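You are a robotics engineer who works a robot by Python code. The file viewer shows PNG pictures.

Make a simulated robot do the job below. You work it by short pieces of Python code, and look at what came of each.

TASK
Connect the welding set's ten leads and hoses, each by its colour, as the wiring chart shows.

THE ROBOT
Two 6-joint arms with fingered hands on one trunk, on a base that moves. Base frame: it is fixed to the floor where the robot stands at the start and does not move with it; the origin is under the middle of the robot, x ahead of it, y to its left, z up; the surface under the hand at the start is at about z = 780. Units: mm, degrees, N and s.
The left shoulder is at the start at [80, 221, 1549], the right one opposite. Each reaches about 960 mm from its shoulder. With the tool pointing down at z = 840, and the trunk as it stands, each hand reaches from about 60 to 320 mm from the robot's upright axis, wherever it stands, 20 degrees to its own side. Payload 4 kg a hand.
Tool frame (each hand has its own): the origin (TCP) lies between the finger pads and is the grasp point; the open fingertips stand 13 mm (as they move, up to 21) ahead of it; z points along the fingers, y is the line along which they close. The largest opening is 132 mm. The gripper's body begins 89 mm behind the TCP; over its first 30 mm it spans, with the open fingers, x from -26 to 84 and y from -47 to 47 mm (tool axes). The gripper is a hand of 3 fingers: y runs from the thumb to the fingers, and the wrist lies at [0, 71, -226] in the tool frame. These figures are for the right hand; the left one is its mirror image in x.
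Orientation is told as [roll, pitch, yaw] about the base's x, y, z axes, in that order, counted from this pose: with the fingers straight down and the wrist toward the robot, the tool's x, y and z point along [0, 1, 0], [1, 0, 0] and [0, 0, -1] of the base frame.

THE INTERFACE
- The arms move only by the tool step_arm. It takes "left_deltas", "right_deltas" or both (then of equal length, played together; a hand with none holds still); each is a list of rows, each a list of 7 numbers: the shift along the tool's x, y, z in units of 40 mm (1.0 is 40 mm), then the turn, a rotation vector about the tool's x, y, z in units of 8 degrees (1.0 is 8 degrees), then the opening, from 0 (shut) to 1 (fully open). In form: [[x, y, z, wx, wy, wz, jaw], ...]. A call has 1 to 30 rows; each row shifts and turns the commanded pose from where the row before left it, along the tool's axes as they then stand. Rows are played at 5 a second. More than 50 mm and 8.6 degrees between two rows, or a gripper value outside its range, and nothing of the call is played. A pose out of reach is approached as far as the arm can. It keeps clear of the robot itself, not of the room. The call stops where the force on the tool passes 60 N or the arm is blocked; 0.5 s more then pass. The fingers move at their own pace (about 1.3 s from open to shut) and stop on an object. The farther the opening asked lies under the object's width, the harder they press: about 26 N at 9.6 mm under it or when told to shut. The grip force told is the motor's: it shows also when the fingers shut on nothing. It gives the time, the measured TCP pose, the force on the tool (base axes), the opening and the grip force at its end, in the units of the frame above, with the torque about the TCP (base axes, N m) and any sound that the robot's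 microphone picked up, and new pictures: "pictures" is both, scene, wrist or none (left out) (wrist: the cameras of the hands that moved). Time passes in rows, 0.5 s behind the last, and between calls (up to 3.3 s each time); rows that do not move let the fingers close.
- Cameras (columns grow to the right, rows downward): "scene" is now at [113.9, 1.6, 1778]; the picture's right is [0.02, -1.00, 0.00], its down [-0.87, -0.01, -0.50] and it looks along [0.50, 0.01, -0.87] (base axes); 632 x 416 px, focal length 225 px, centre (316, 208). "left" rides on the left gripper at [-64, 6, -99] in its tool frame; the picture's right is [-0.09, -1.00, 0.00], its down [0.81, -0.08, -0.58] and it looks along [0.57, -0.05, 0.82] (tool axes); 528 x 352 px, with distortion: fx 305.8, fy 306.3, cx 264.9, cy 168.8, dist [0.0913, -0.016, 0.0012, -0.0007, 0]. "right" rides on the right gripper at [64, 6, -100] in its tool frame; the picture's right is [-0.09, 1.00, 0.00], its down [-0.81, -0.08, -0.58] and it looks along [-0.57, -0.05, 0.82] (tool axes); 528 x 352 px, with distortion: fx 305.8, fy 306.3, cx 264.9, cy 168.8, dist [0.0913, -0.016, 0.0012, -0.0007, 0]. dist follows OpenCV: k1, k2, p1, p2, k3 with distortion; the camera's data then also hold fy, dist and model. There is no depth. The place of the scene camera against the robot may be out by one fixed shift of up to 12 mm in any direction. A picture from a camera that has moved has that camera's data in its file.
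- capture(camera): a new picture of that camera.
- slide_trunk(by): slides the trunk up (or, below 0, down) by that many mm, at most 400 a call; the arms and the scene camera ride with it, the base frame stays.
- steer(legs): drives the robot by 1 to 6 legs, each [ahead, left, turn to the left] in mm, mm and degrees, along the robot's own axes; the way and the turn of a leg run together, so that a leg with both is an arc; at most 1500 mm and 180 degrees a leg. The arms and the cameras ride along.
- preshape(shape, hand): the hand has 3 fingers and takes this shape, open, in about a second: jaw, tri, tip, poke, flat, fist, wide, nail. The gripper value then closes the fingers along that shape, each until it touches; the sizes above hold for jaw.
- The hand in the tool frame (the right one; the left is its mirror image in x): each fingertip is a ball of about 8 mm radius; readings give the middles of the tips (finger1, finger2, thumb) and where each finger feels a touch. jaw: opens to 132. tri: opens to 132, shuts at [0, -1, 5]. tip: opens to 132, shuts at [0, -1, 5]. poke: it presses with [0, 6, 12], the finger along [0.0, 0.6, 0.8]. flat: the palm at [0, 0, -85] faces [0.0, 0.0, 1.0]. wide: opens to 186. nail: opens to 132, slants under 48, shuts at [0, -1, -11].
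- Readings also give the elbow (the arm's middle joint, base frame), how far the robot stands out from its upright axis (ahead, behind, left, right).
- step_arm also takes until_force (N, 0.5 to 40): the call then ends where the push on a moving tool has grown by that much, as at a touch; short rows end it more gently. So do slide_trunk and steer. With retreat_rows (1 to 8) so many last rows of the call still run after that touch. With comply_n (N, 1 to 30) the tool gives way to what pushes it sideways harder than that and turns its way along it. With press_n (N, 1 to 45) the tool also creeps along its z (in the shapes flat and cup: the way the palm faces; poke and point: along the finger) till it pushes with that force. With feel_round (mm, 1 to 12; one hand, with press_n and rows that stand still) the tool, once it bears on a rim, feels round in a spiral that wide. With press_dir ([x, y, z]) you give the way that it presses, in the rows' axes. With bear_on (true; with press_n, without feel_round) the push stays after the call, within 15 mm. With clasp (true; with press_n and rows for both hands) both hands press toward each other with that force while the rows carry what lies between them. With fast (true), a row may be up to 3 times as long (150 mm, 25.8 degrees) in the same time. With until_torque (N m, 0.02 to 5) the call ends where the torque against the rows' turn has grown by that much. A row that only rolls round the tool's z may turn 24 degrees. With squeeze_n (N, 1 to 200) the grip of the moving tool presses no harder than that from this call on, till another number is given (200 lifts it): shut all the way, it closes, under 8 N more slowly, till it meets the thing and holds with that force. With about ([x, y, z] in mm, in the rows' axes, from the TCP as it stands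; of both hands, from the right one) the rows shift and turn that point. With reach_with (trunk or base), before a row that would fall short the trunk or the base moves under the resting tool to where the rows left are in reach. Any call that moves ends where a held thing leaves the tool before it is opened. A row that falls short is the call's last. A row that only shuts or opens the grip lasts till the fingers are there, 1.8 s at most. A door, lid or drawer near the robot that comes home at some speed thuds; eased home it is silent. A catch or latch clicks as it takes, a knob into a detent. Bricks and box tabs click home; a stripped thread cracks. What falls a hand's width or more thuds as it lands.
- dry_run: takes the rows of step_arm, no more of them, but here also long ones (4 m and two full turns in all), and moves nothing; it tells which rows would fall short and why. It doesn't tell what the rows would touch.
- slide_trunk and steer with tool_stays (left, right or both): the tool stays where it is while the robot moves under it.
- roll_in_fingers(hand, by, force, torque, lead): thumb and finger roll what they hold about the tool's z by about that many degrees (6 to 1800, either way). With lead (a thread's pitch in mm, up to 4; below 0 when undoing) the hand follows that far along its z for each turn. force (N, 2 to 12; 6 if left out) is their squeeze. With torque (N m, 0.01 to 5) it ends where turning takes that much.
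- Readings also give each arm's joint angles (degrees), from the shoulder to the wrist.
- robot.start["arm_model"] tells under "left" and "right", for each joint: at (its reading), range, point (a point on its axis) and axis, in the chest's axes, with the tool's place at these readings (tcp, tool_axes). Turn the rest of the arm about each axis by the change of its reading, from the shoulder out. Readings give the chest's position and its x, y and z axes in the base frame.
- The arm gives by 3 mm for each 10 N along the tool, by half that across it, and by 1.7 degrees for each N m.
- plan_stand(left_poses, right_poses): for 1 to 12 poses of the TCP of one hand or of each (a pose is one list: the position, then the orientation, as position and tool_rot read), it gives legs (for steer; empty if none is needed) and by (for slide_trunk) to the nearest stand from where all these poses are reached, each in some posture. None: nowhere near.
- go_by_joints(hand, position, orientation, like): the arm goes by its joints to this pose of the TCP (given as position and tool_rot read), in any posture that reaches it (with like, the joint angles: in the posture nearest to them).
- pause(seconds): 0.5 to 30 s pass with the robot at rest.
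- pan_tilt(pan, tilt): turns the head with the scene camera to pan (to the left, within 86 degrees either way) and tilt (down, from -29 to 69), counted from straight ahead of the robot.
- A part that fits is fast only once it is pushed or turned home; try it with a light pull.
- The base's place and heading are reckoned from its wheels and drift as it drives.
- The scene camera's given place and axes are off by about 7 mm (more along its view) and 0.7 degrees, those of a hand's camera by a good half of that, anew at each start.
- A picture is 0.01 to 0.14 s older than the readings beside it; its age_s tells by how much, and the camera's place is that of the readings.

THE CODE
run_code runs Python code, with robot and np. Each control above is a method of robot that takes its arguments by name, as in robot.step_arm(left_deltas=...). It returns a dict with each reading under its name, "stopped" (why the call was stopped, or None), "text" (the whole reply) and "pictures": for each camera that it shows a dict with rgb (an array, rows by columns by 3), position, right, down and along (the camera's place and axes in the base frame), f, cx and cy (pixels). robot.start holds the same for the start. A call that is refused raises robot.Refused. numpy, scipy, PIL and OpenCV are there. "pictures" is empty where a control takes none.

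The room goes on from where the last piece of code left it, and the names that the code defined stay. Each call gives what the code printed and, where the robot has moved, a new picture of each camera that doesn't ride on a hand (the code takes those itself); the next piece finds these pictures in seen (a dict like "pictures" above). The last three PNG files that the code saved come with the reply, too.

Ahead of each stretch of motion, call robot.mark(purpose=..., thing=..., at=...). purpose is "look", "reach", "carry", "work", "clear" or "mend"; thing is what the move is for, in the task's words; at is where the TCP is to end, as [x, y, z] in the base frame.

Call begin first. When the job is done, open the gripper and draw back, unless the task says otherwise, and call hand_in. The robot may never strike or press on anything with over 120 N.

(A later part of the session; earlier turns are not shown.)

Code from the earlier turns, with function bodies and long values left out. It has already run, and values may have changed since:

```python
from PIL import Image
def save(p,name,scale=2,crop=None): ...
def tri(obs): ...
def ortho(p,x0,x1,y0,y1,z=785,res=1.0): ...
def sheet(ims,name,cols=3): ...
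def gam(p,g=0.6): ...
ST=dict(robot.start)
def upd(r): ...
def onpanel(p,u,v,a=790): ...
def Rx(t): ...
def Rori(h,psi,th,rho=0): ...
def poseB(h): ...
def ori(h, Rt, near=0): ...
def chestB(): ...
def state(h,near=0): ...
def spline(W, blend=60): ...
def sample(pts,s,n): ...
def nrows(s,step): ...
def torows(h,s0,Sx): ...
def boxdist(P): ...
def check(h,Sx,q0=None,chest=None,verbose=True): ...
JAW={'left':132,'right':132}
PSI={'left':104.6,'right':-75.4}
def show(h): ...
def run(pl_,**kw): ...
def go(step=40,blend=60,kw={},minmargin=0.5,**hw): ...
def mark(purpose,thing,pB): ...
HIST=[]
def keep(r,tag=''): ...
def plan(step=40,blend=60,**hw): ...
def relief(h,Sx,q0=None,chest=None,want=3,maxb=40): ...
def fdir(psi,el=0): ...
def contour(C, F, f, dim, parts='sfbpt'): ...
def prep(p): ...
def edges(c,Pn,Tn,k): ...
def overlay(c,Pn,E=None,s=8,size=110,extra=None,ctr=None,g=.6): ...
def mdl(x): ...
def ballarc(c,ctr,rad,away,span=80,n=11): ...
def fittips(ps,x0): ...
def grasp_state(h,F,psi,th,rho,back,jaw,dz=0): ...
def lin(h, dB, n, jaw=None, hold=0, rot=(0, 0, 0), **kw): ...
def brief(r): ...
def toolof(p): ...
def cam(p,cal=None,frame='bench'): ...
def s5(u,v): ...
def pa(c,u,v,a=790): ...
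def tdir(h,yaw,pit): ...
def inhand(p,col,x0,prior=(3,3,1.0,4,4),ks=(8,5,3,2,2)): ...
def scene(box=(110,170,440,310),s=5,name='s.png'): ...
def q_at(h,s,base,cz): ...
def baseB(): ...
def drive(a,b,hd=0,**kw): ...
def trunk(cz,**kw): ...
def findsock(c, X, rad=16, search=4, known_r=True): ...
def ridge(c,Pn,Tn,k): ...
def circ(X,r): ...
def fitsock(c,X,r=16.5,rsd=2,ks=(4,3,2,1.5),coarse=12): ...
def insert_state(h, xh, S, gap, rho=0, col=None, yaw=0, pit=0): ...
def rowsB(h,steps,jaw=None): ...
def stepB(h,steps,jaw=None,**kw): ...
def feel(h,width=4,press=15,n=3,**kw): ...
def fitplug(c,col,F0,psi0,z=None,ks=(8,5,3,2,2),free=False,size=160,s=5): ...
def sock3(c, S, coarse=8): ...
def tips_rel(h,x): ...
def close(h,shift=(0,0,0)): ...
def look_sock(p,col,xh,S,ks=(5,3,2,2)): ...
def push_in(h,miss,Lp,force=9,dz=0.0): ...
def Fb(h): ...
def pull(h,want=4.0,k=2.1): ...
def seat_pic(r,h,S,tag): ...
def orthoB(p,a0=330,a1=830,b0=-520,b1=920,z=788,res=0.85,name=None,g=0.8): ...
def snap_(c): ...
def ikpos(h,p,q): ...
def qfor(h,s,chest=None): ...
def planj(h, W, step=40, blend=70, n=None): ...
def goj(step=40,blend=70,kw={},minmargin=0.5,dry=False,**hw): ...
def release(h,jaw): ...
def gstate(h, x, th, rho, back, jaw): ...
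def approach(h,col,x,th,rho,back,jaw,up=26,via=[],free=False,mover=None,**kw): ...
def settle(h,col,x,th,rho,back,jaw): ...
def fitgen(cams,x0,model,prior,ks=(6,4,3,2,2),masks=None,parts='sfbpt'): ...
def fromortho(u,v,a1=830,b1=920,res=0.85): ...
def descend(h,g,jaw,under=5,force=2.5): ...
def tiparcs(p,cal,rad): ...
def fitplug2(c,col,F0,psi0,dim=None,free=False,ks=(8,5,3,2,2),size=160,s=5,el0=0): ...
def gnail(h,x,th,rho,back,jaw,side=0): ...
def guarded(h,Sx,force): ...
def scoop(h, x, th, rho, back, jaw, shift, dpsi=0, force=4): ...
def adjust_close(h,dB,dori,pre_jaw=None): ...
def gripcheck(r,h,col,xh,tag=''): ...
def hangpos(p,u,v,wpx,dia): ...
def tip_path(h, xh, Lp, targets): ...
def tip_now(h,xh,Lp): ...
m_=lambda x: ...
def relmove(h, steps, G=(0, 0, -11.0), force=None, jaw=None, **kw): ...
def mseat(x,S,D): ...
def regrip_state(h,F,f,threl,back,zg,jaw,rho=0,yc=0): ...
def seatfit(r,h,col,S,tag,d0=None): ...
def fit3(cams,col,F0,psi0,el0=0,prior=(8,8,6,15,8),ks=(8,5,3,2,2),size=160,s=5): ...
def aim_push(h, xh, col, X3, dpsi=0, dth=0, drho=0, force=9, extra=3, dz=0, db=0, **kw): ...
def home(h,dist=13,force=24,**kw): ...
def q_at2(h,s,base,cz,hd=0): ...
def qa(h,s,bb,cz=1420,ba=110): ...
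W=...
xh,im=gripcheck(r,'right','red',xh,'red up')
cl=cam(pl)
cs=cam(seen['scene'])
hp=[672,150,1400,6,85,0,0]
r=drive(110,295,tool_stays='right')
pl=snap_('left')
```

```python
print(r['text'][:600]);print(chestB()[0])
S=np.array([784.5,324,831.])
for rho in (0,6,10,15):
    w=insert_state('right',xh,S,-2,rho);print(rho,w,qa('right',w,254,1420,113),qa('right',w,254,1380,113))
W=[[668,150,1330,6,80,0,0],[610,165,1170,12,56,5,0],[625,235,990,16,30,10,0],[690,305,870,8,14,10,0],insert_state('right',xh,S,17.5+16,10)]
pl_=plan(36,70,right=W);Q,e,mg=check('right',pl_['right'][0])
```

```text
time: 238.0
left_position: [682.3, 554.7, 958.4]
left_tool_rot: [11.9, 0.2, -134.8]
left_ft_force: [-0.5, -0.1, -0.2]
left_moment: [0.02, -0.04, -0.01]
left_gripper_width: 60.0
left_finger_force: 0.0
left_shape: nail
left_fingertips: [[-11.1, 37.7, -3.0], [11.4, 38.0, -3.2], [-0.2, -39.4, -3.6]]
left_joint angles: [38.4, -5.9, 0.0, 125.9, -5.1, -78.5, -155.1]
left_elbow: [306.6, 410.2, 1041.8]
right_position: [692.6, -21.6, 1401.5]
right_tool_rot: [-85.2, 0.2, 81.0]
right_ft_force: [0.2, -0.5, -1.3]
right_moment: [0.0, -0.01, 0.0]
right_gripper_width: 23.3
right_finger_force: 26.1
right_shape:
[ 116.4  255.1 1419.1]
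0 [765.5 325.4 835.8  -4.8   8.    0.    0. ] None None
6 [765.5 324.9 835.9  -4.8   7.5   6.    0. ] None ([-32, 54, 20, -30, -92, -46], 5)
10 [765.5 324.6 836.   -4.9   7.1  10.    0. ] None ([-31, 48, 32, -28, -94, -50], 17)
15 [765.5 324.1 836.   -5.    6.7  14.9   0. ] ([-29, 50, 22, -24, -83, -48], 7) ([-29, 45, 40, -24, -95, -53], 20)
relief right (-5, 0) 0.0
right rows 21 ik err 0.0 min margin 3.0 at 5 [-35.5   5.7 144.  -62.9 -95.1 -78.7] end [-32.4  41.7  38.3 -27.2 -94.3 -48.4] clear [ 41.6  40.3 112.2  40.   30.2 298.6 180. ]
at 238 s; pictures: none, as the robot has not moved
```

```python
r=trunk(1372)
gi=insert_state('right',xh,S,17.5+16,9,pit=1.5)
W=[[655,152,1290,8,74,0,0],[610,170,1160,13,54,5,0],[625,235,990,16,30,9,0],[690,305,870,6,14,9,0],gi]
r=go(step=34,blend=70,right=W,kw=dict(pictures='wrist'))
V=keep(r,'red pre');xh,X3,tip,f=look_sock(V['right'],'red',xh,S,ks=(8,5,3,2,2));save(V['right'],'r.png',2);print(r['right_touch'],ST['right_fingertips'])
```

```text
stopped: None t 239.1
chest [177.5, 217.1, 1373.1]
relief right (-34, 0) 0.3
right rows 20 ik err 0.0 min margin 3.3 at 2 [-36.2  16.  143.7 -71.  -85.1 -92.3] end [ -33.    38.3   51.9  -29.3 -103.1  -52.2] clear [ 44.8  44.7 114.8  40.1  36.4 308.8 190.1]
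stopped: None t 245.1
right state [727.4 324.4 834.2  -4.4   8.8   9.   23.2] F [ 0.9 -0.9 -0.7] M [0.0, -0.05, 0.02] grip 25.9 q [ -33.3   36.7   54.9  -29.6 -104.1  -52.6]
inhand [-20.2  -0.6   7.9   4.9   7. ] | socket [784.5 322.9 832. ] by size [787.6 322.9 830. ] good 0.94 | tip [765.7 322.8 830.1] dir [0.1 2.5] | miss [18.8  0.1  1.9] [21.8  0.1 -0.1]
[[10.7, 9.8, 3.6], [-11.9, 10.5, 3.3], [-0.4, -14.7, 2.8]] [[12.2, 14.0, 4.2], [-12.6, 16.4, 4.5], [-0.4, -21.1, 2.8]]
at 245 s; pictures: scene, z.png, r.png
```

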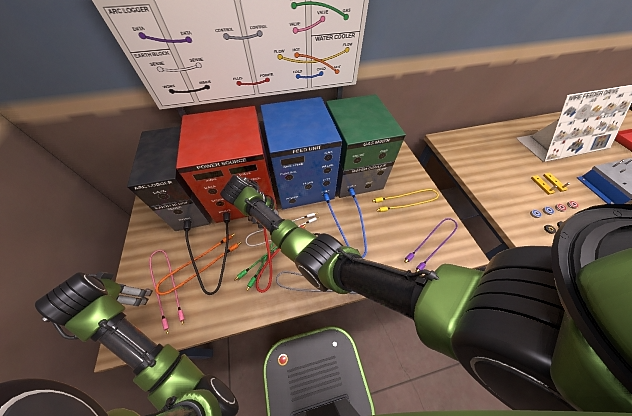

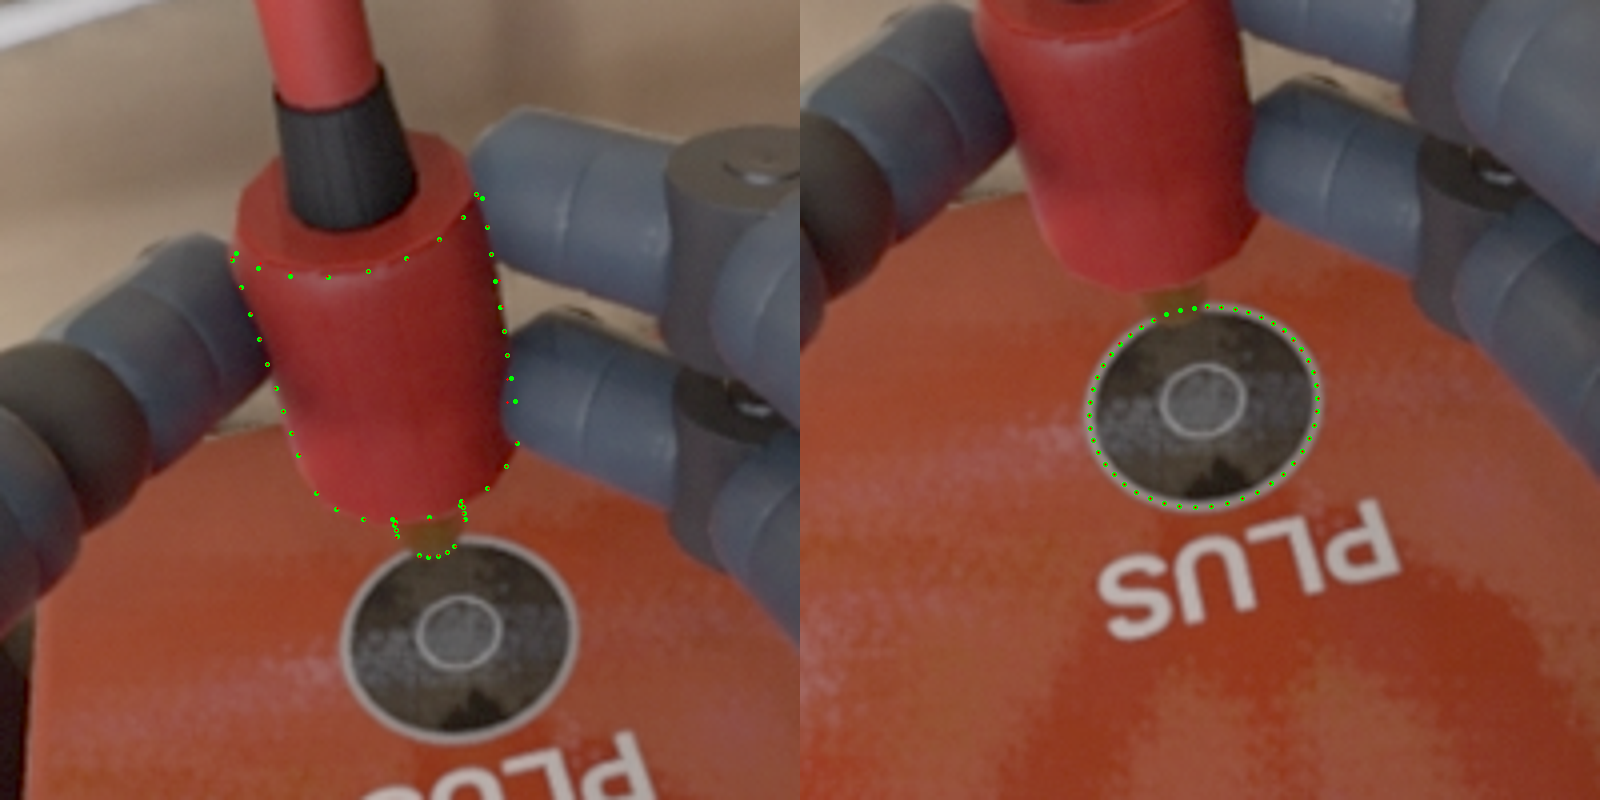

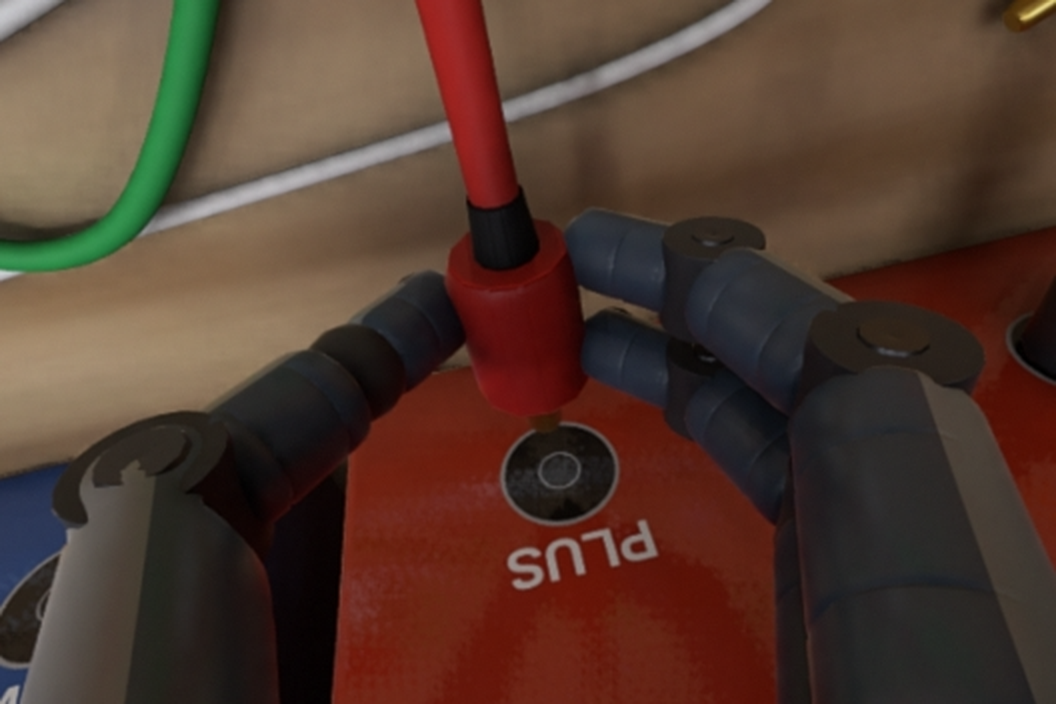

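```python
X3=np.array([786.5,322.9,830.7])
mark('work','red lead',insert_state('right',xh,X3,0,9))
r,dep=aim_push('right',xh,'red',X3,dth=0.3,force=9)
V=keep(r,'red push');xh2,X3b,tip,f=look_sock(V['right'],'red',xh,X3);save(V['right'],'r.png',2)
```

```text
stopped: stopped in row 17 (right hand): the force on the tool changed by as much as was asked; the commanded pose now lies on the row's line, as far along as the tool got t 249.2
   stopped in row 17 (right hand): the force on the tool changed by as much as was asked; the commanded pose now lies on the row's line, as far along as the tool got
right state [762.4 326.4 834.9  -4.6   8.4   8.8  23.3] F [-2.5 -1.2 -0.5] M [0.0, -0.04, -0.02] grip 26.5 q [-31.7  44.9  40.1 -29.4 -97.9 -51.1]
   touch [[11.2, 9.8, 4.2], [-11.8, 10.8, 3.6], [0.6, -15.2, 3.2]] tips [[12.2, 14.0, 4.2], [-12.6, 16.4, 4.5], [-0.4, -21.1, 2.8]] front 790.6
   depth 14.5 False
inhand [-20.4  -0.7   6.6   4.5   4.7] | socket [786.5 323.5 831. ] by size [786.5 323.5 831. ] good 0.54 | tip [800.4 323.4 832.3] dir [-0.6  4.3] | miss [-13.9   0.1  -1.3] [-13.9   0.1  -1.3]
at 249 s; pictures: scene, z.png, r.png
```

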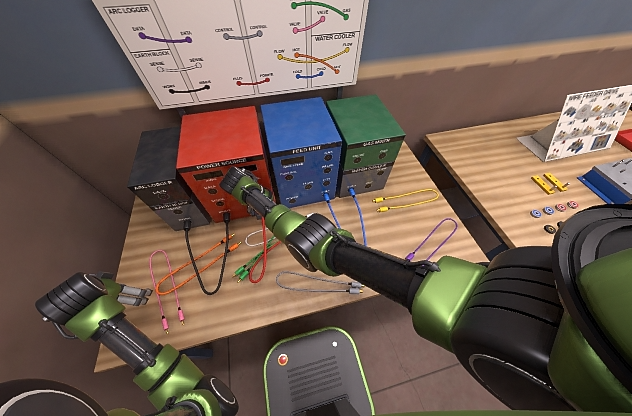

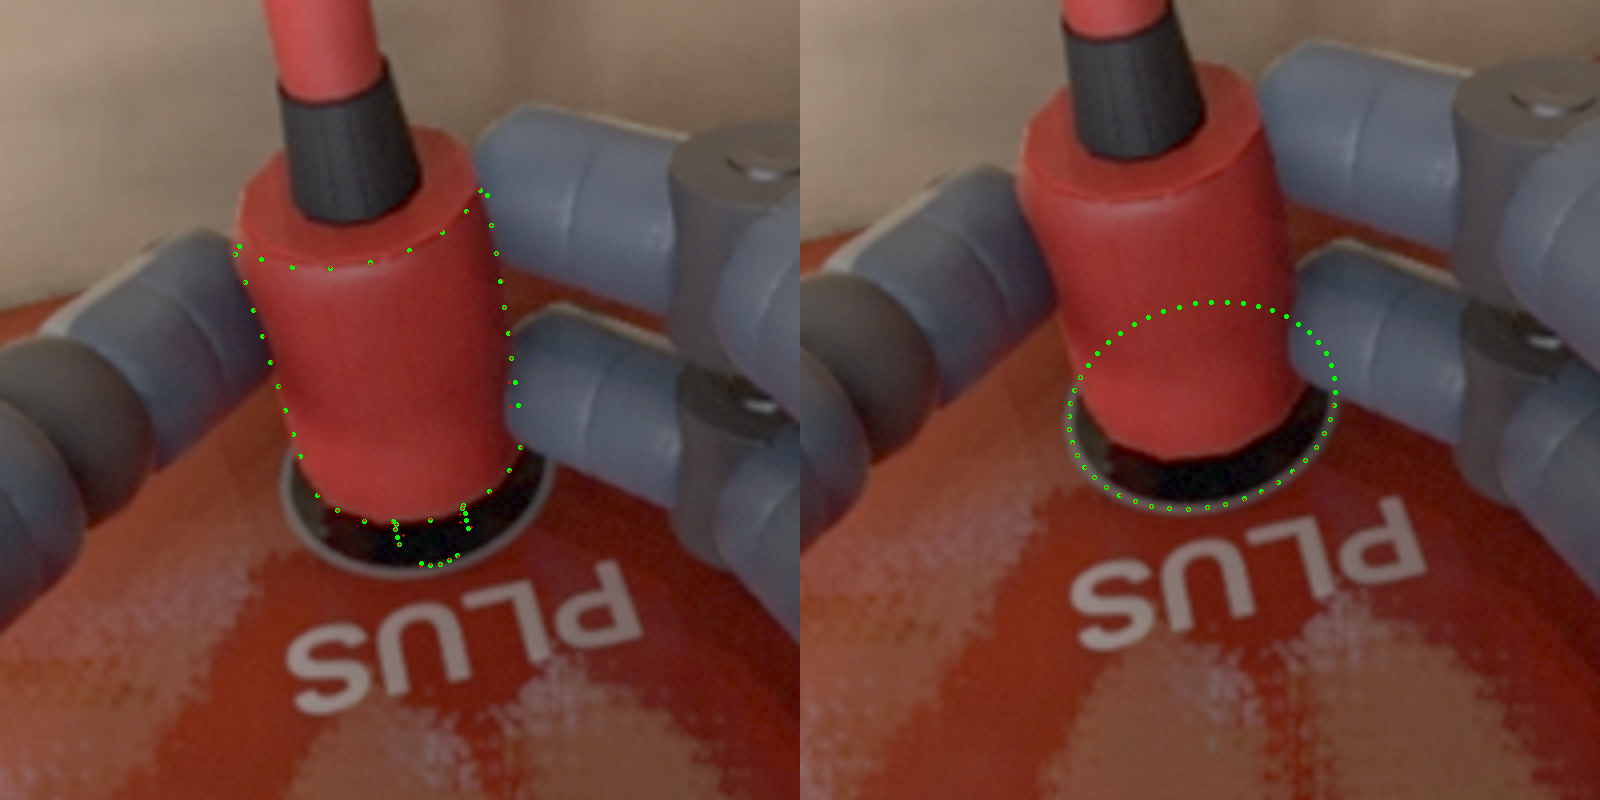

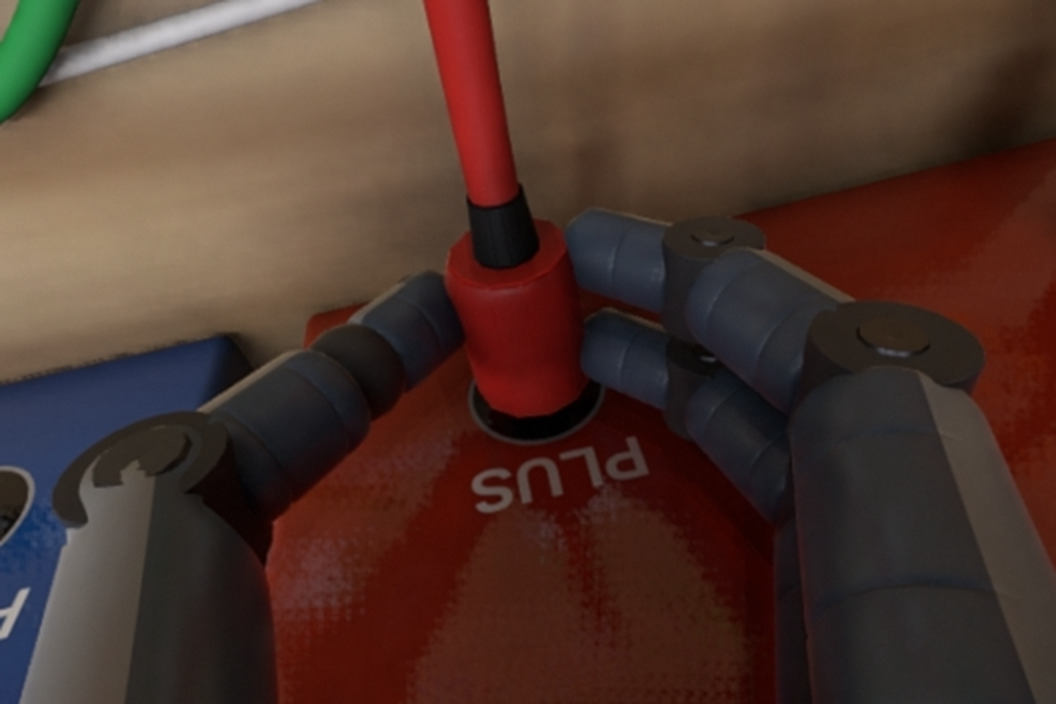

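```python
def home2(h,G,dth=0,dpsi=0,dist=9,force=22,**kw):
    n=int(np.ceil(dist/1.5));st=[[dist/n,0,0,0,0,0] for _ in range(n)]
    for i in range(2): st[i][3]=dpsi/2;st[i][4]=dth/2
    r=relmove(h,st,G,force,**kw);PSI[h]=state(h,PSI[h])[3]
    ok=('snap' in r['text'] or 'click' in r['text']);print('   snapped',ok);return r,ok
r,ok=home2('right',(-10,0,6),2.2,1.5,9.5,22)
if ok: r=pull('right',3.5,2.0)
V=keep(r,'red home');save(V['right'],'r.png',2)
```

```text
stopped: None t 251.0
right state [764.4 323.8 833.   -3.2  10.4   9.1  23.5] F [-18.3  -0.4   1.1] M [0.0, 0.03, -0.1] grip 26.5 q [-31.8  43.6  42.  -30.4 -96.5 -51.1]
   touch [[10.9, 10.2, 3.4], [-13.1, 11.2, 4.0], [0.5, -15.4, 2.6]] tips [[12.2, 14.0, 4.2], [-12.6, 16.4, 4.5], [-0.4, -21.1, 2.8]] front 786.2
   snapped False
at 251 s; pictures: scene, r.png
```

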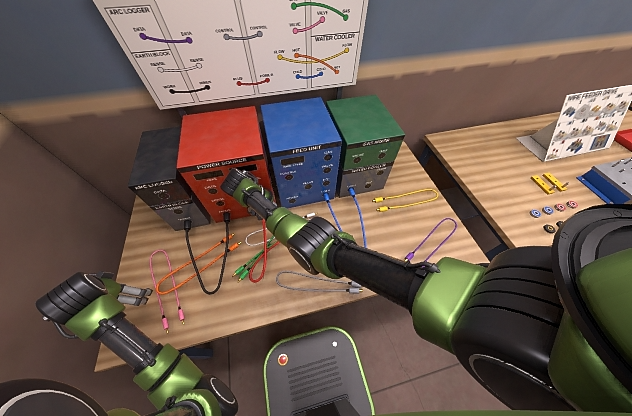

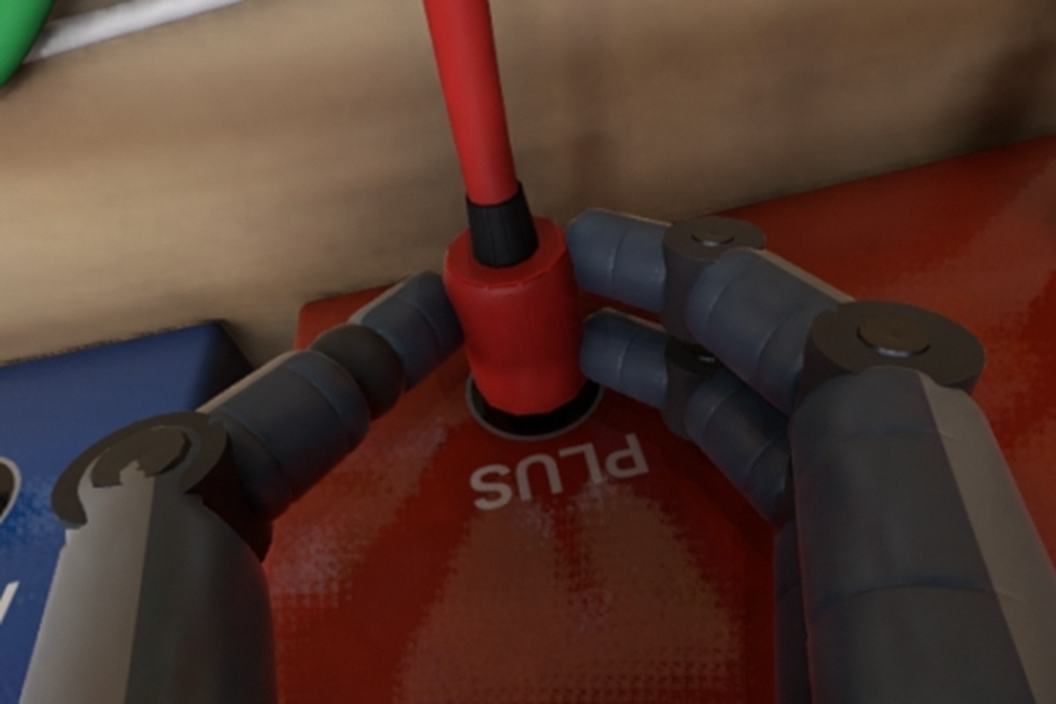

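```python
xh2,X3b,tip,f=look_sock(V['right'],'red',xh2,X3)
im=seatfit(r,'right','red',X3,'red seat',14);im.save('s.png')
print(r['text'][-700:])
```

```text
inhand [-19.6  -1.1   6.3   4.    5.2] | socket [786.5 322.7 830.6] by size [786.9 322.7 830.3] good 0.54 | tip [801.7 322.3 832.2] dir [-0.1  5.8] | miss [-15.2   0.4  -1.6] [-14.8   0.4  -1.9]
   socket [786.9 322.7 830.3] 0.54 gap 3.3 yaw,tilt [0.9 2.2]
t_moment: [0.01, 0.03, -0.1]
right_gripper_width: 23.5
right_finger_force: 26.5
right_shape: jaw
right_fingertips: [[12.2, 14.0, 4.2], [-12.6, 16.4, 4.5], [-0.4, -21.1, 2.8]]
right_touch: [[10.9, 10.2, 3.4], [-13.1, 11.2, 4.0], [0.5, -15.4, 2.6]]
right_joint angles: [-31.8, 43.6, 0.0, 42.0, -30.4, -96.5, -51.1]
right_elbow: [467.8, 66.7, 1126.6]
right joints allow a turn about the tool's z of: [40.0, -110.0]
trunk travel left (down, up): [-626.0, 214.0]
robot x, y, heading: [173.6, 217.2, -14.8]
stands out: [673.0, 290.0, 535.0, 318.0]
chest position: [174.4, 217.9, 1372.5]
chest axes: [[0.9671, -0.2542, 0.0002], [0.2542, 0.9671, -0.0012], [0.0001, 0.0012, 1.0]]
head pan, tilt: [-14.0, 55.9]
at 251 s; pictures: z.png, s.png
```

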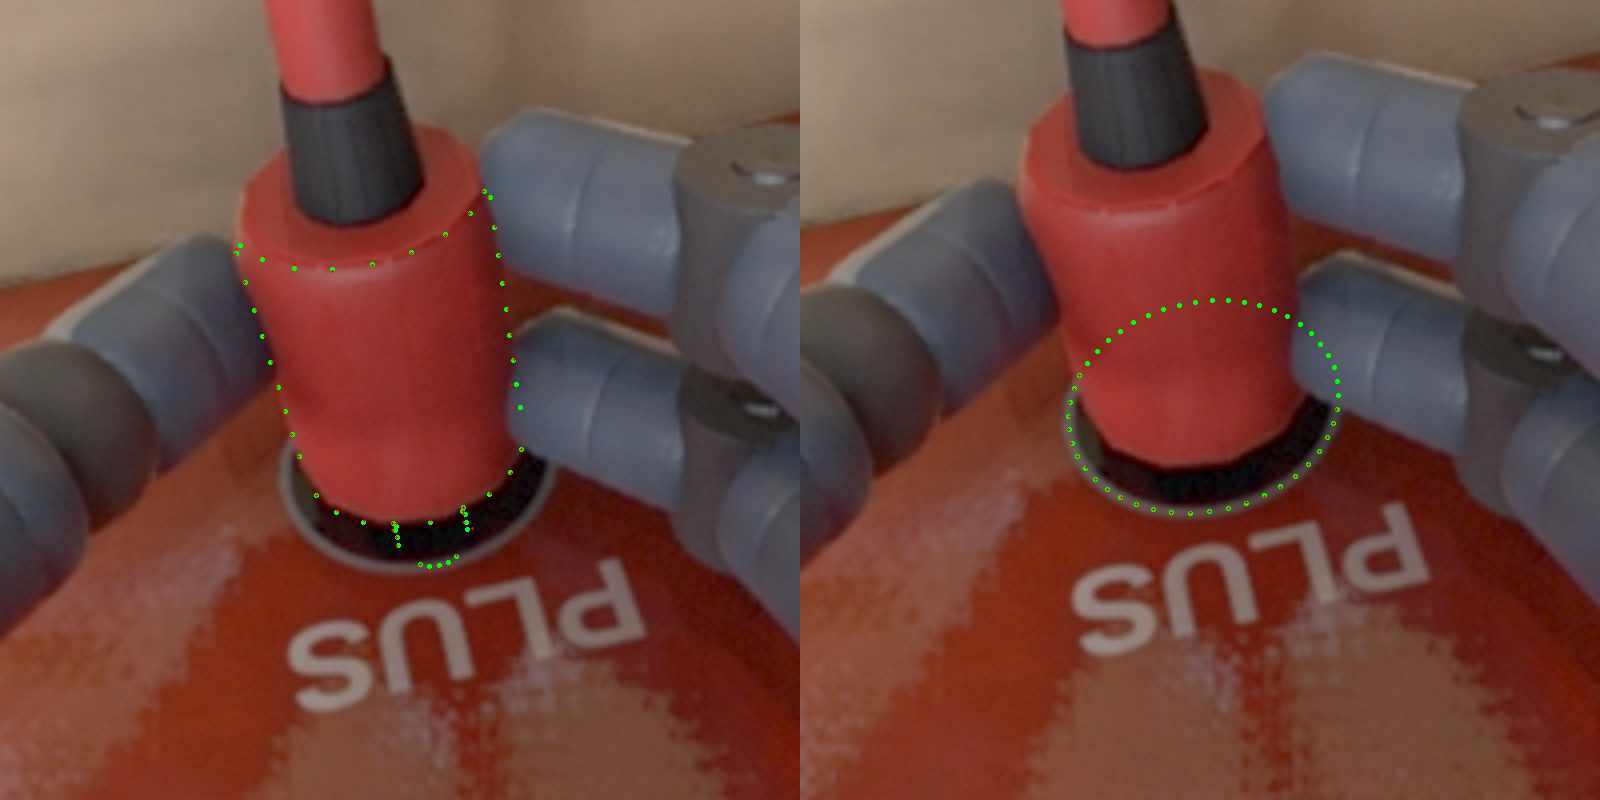

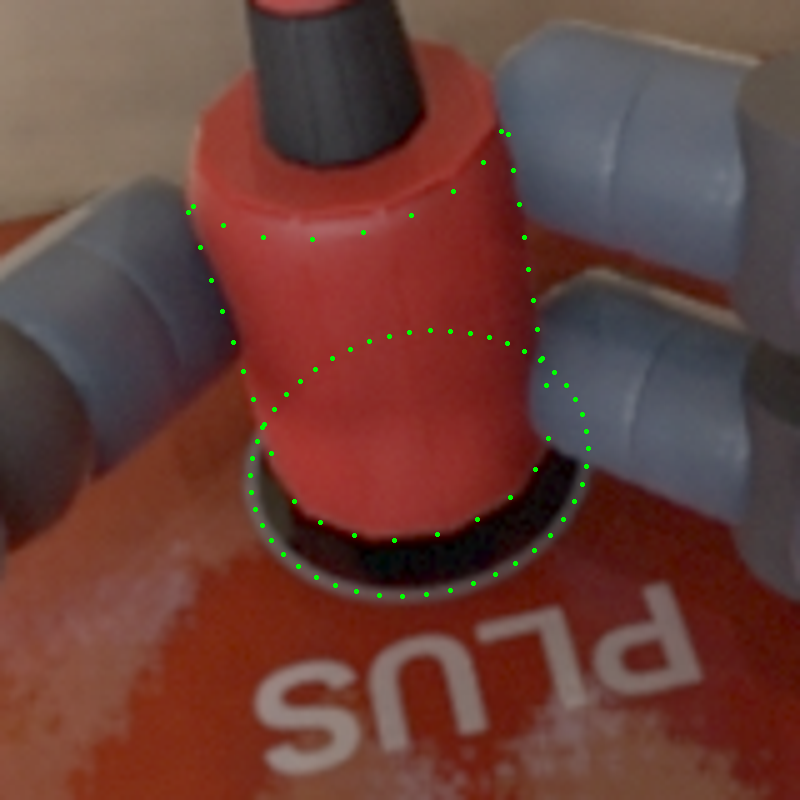

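```python
r,ok=home2('right',(-19,0,6),0,-1.0,4.5,11)
if ok: r=pull('right',3.5,2.0)
V=keep(r,'red home');save(V['right'],'r.png',2)
```

```text
stopped: None t 252.2
   heard: snap
right state [768.4 325.  833.3  -4.   10.3   8.8  24.5] F [-21.2  -0.8   2.1] M [-0.01, 0.01, 0.02] grip 26.4 q [-31.7  45.3  38.7 -30.3 -95.7 -49.9]
   touch [[9.6, 9.7, 3.5], [-13.3, 11.5, 4.8], [-0.3, -14.2, 3.0]] tips [[11.1, 14.8, 3.6], [-12.6, 16.4, 4.5], [-0.1, -19.8, 2.9]] front 790.3
   snapped True
stopped: None t 253.6
right state [767.1 324.3 833.6  -4.   11.    9.2  24.4] F [ 4.2  0.6 -2.8] M [-0.01, -0.0, 0.04] grip 26.0 q [-31.9  42.9  43.7 -30.6 -97.3 -50.3]
   touch [[10.7, 10.0, 3.9], [-12.9, 12.0, 4.3], [0.3, -13.8, 2.9]]
   pull 4.2 N; moved -1.3
at 254 s; pictures: scene, r.png
```

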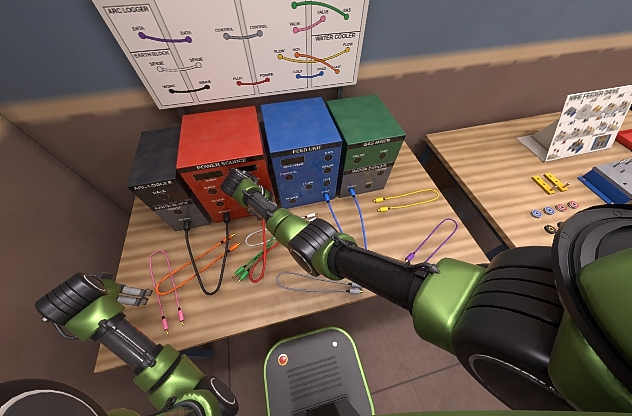

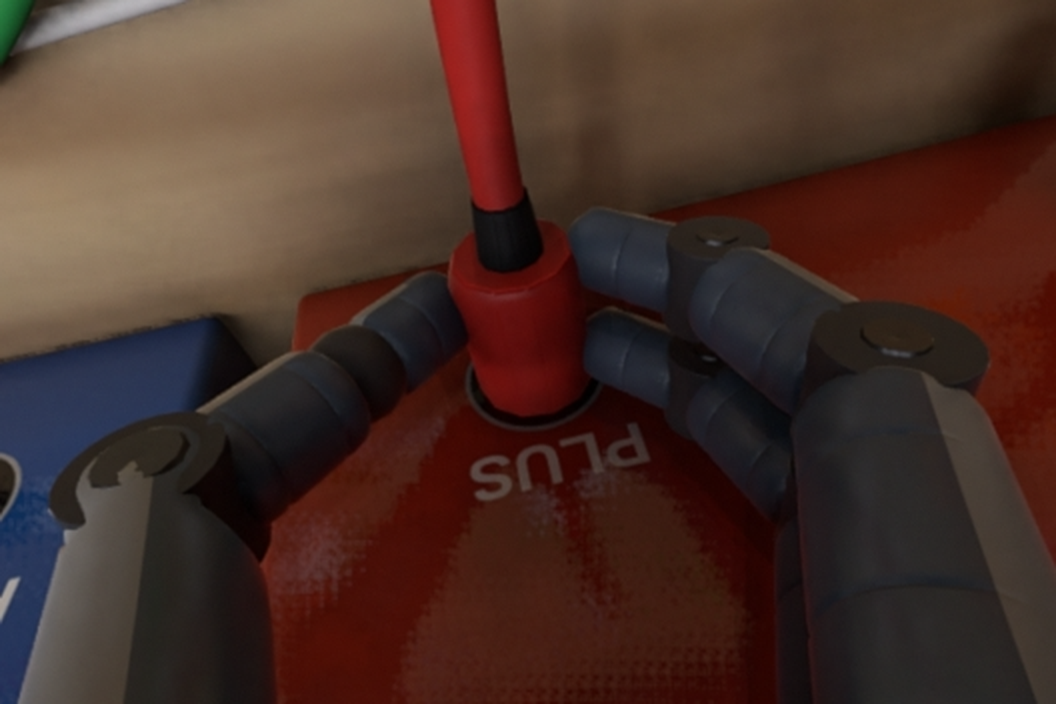

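```python
pl=snap_('left');save(pl,'l.png',2)
orthoB(seen['scene'],name='o.png')
```

```text
at 254 s; pictures: l.png, o.png
```

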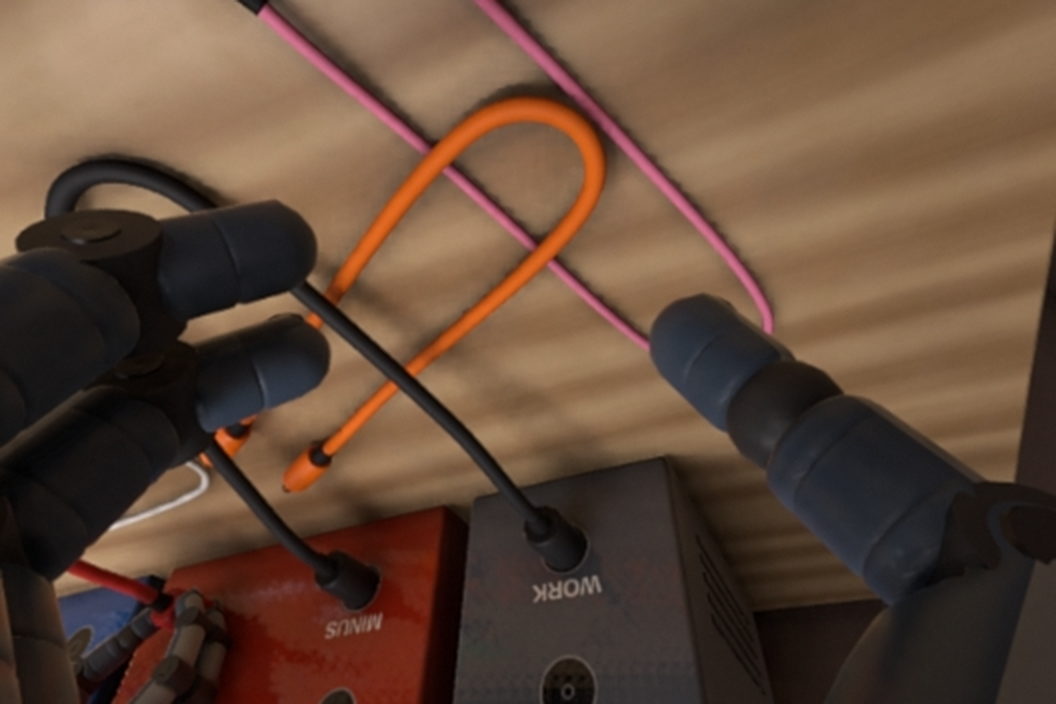

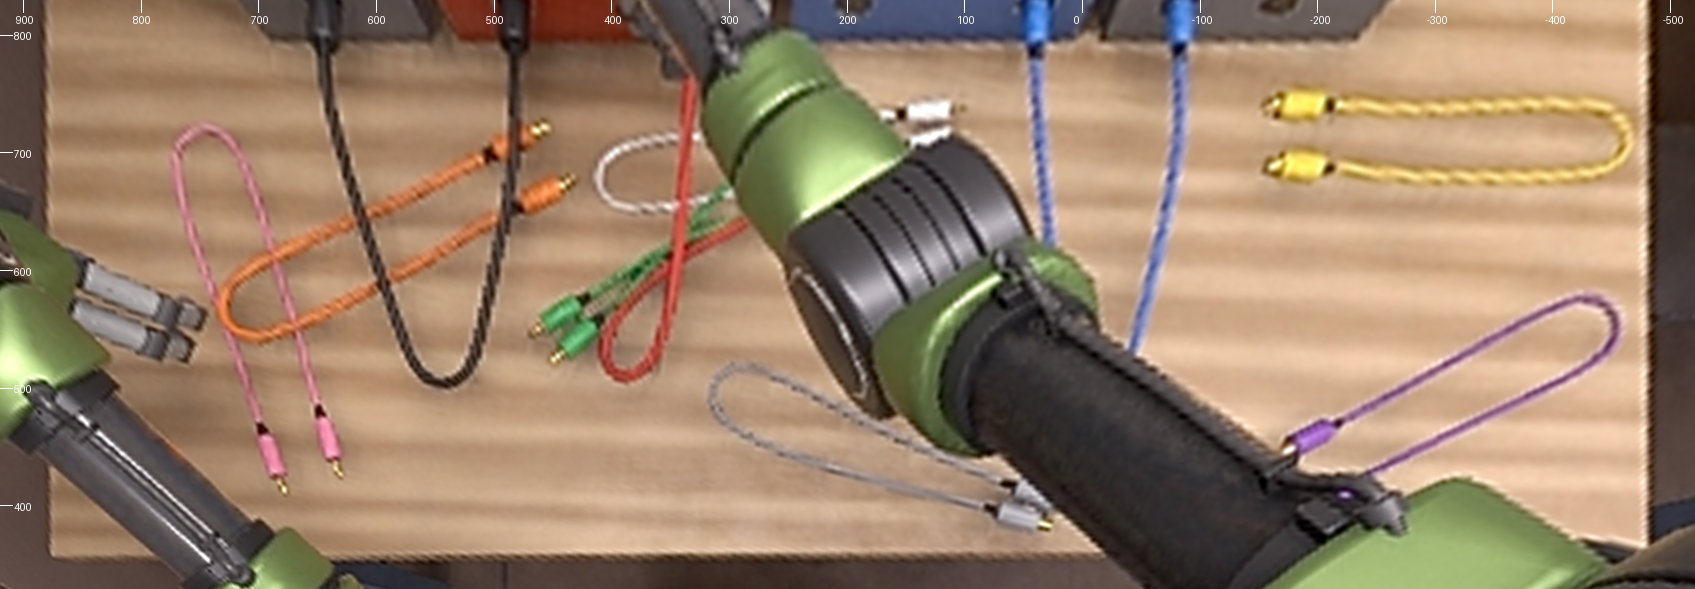

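```python
s=state('right',PSI['right'])
pk=[540,-20,960,50,18,0,132]
mark('clear','red lead',np.array(pk))
r=release('right',35)
r=go(step=38,blend=50,right=[[s[0]-16,s[1]-6,s[2]+48,s[3],13,8,38],[680,230,925,14,15,5,80],pk],kw=dict(pictures='wrist'))
V=keep(r,'right park');save(V['right'],'r.png',2)
cR=cam(V['right'])
im=Image.fromarray(ortho(gam(cR,.8),480,800,20,500,790,0.4));im.save('o.png')
```

```text
stopped: None t 255.4
right state [765.6 326.  833.6  -4.   11.    9.2  34.9] F [ 0.4  0.3 -0.4] M [-0.03, -0.01, -0.01] grip 0.1 q [-31.9  43.   43.3 -30.5 -97.3 -50.2]
   touch None
right rows 14 ik err 0.0 min margin 5.9 at 3 [ -31.    26.3   82.8  -38.1 -109.1  -72.3] end [  13.9  -11.8  138.7   -3.9  -84.  -148.6] clear [ 17.   19.2  85.9   7.1  14.  288.2 168.5]
stopped: None t 259.5
right state [535.1 -19.6 960.4  49.5  18.2   0.1 131.8] F [0.2 0.1 0.3] M [0.01, 0.01, 0.01] grip 0.2 q [  14.1  -13.   140.    -4.1  -83.9 -148.2]
at 260 s; pictures: scene, r.png, o.png
```

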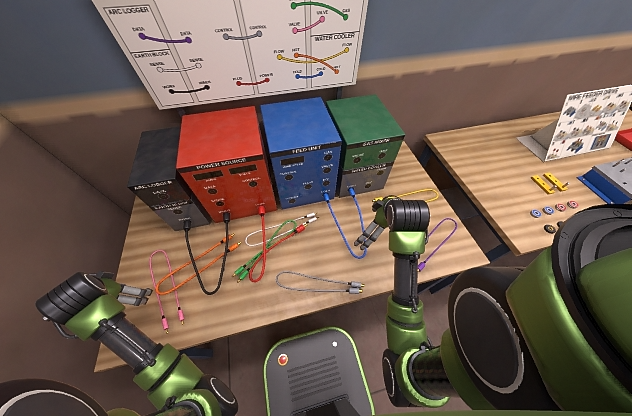

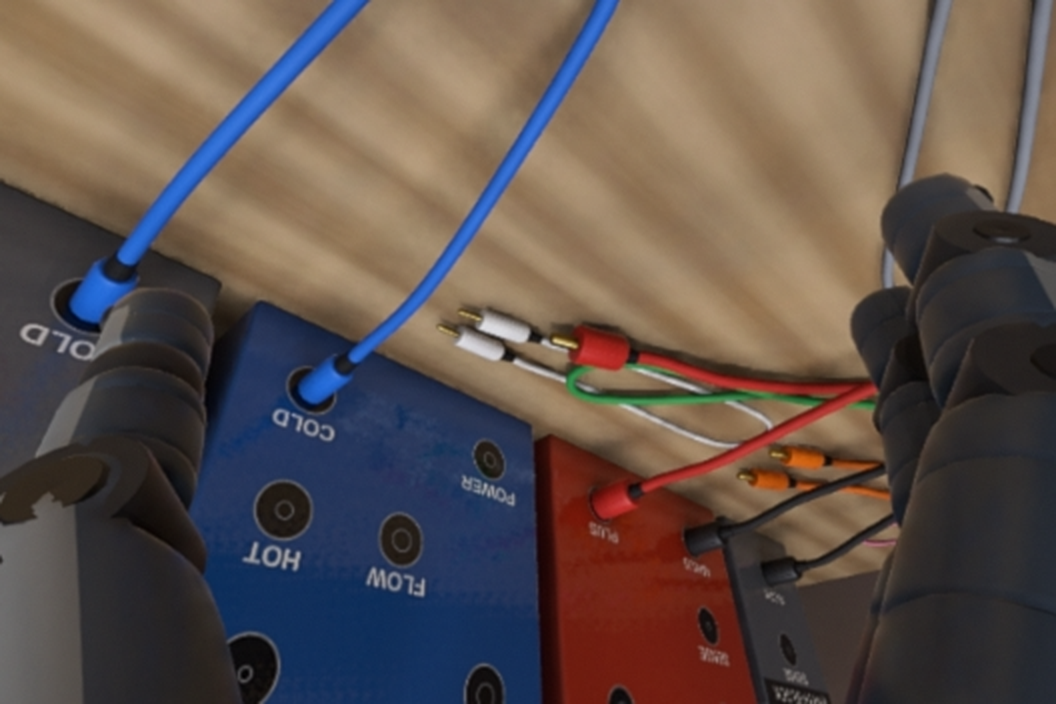

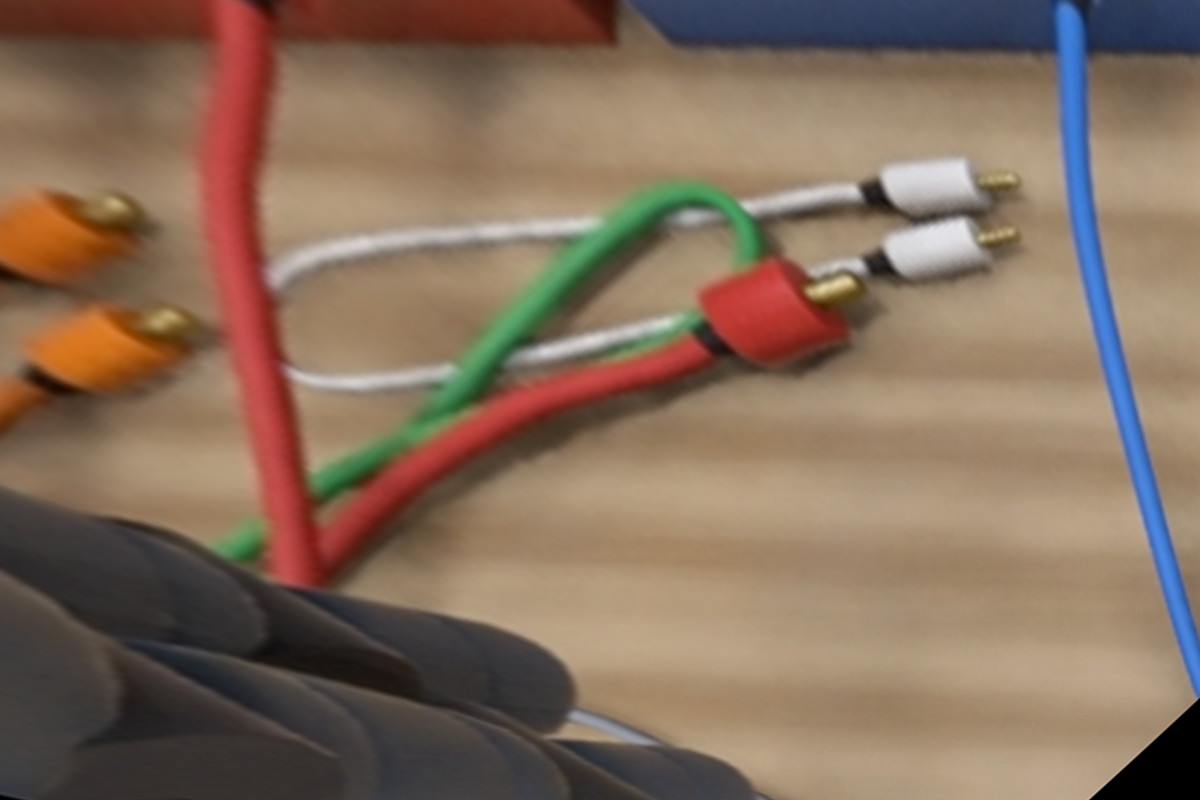

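```python
x,im=fitplug2(cR,'red',[679,170],-68,size=110,s=6);print(x)
xr=x.copy()
g=gstate('left',x,13,0,21,36);print(g,qa('left',g,254,1372,113))
for rho in (-6,-10): 
    w=insert_state('left',[19.5,1,9,0,9],[786.5,190,831],-2,rho);print(qa('left',w,254,1372,113))
mark('reach','red lead',g)
r=upd(robot.preshape(shape='jaw',hand='left'));JAW['left']=132
g1=g.copy();g1[2]+=34;g1[:3]-=6*fdir(x[3])
r=goj(left=[[620,400,925],[660,250,885],g1],kw=dict(pictures='wrist'))
V=keep(r,'pre red2');cL=cam(V['left']);x,im2=fitplug2(cL,'red',x[:2],x[3],ks=(10,6,4,3,2));print(x);sheet([im,im2],'z.png',2);save(V['left'],'l.png',2)
Image.fromarray(ortho(gam(cL,.8),620,760,90,270,786,0.2)).save('o.png')
```

```text
[681.6 172.  792.4 -60.9  -0.3]
[671.  191.2 796.6 -60.9  13.    0.   36. ] ([-35, 15, 80, -32, -69, -107], 46)
([-31, 46, 37, -33, -95, -55], 20)
([-30, 44, 43, -30, -95, -56], 20)
left rows 16 ik err 0.0 min margin 17.4 at 4 [  12.8  -10.1  129.6  -13.   -77.  -141.9] end [ -34.4   14.4   86.9  -31.3  -73.5 -110.2] clear [100.1 126.2 144.  102.  153.3 420.7 304.5]
stopped: None t 264.7
left state [667.7 194.7 832.  -61.3  12.9   0.3  35.2] F [ 0.1 -0.5  0.6] M [0.01, -0.02, 0.01] grip 0.1 q [ -34.9   13.7   88.3  -31.6  -73.9 -110.4]
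[677.4 171.8 793.9 -67.2   2.5]
at 265 s; pictures: scene, z.png, l.png, o.png
```

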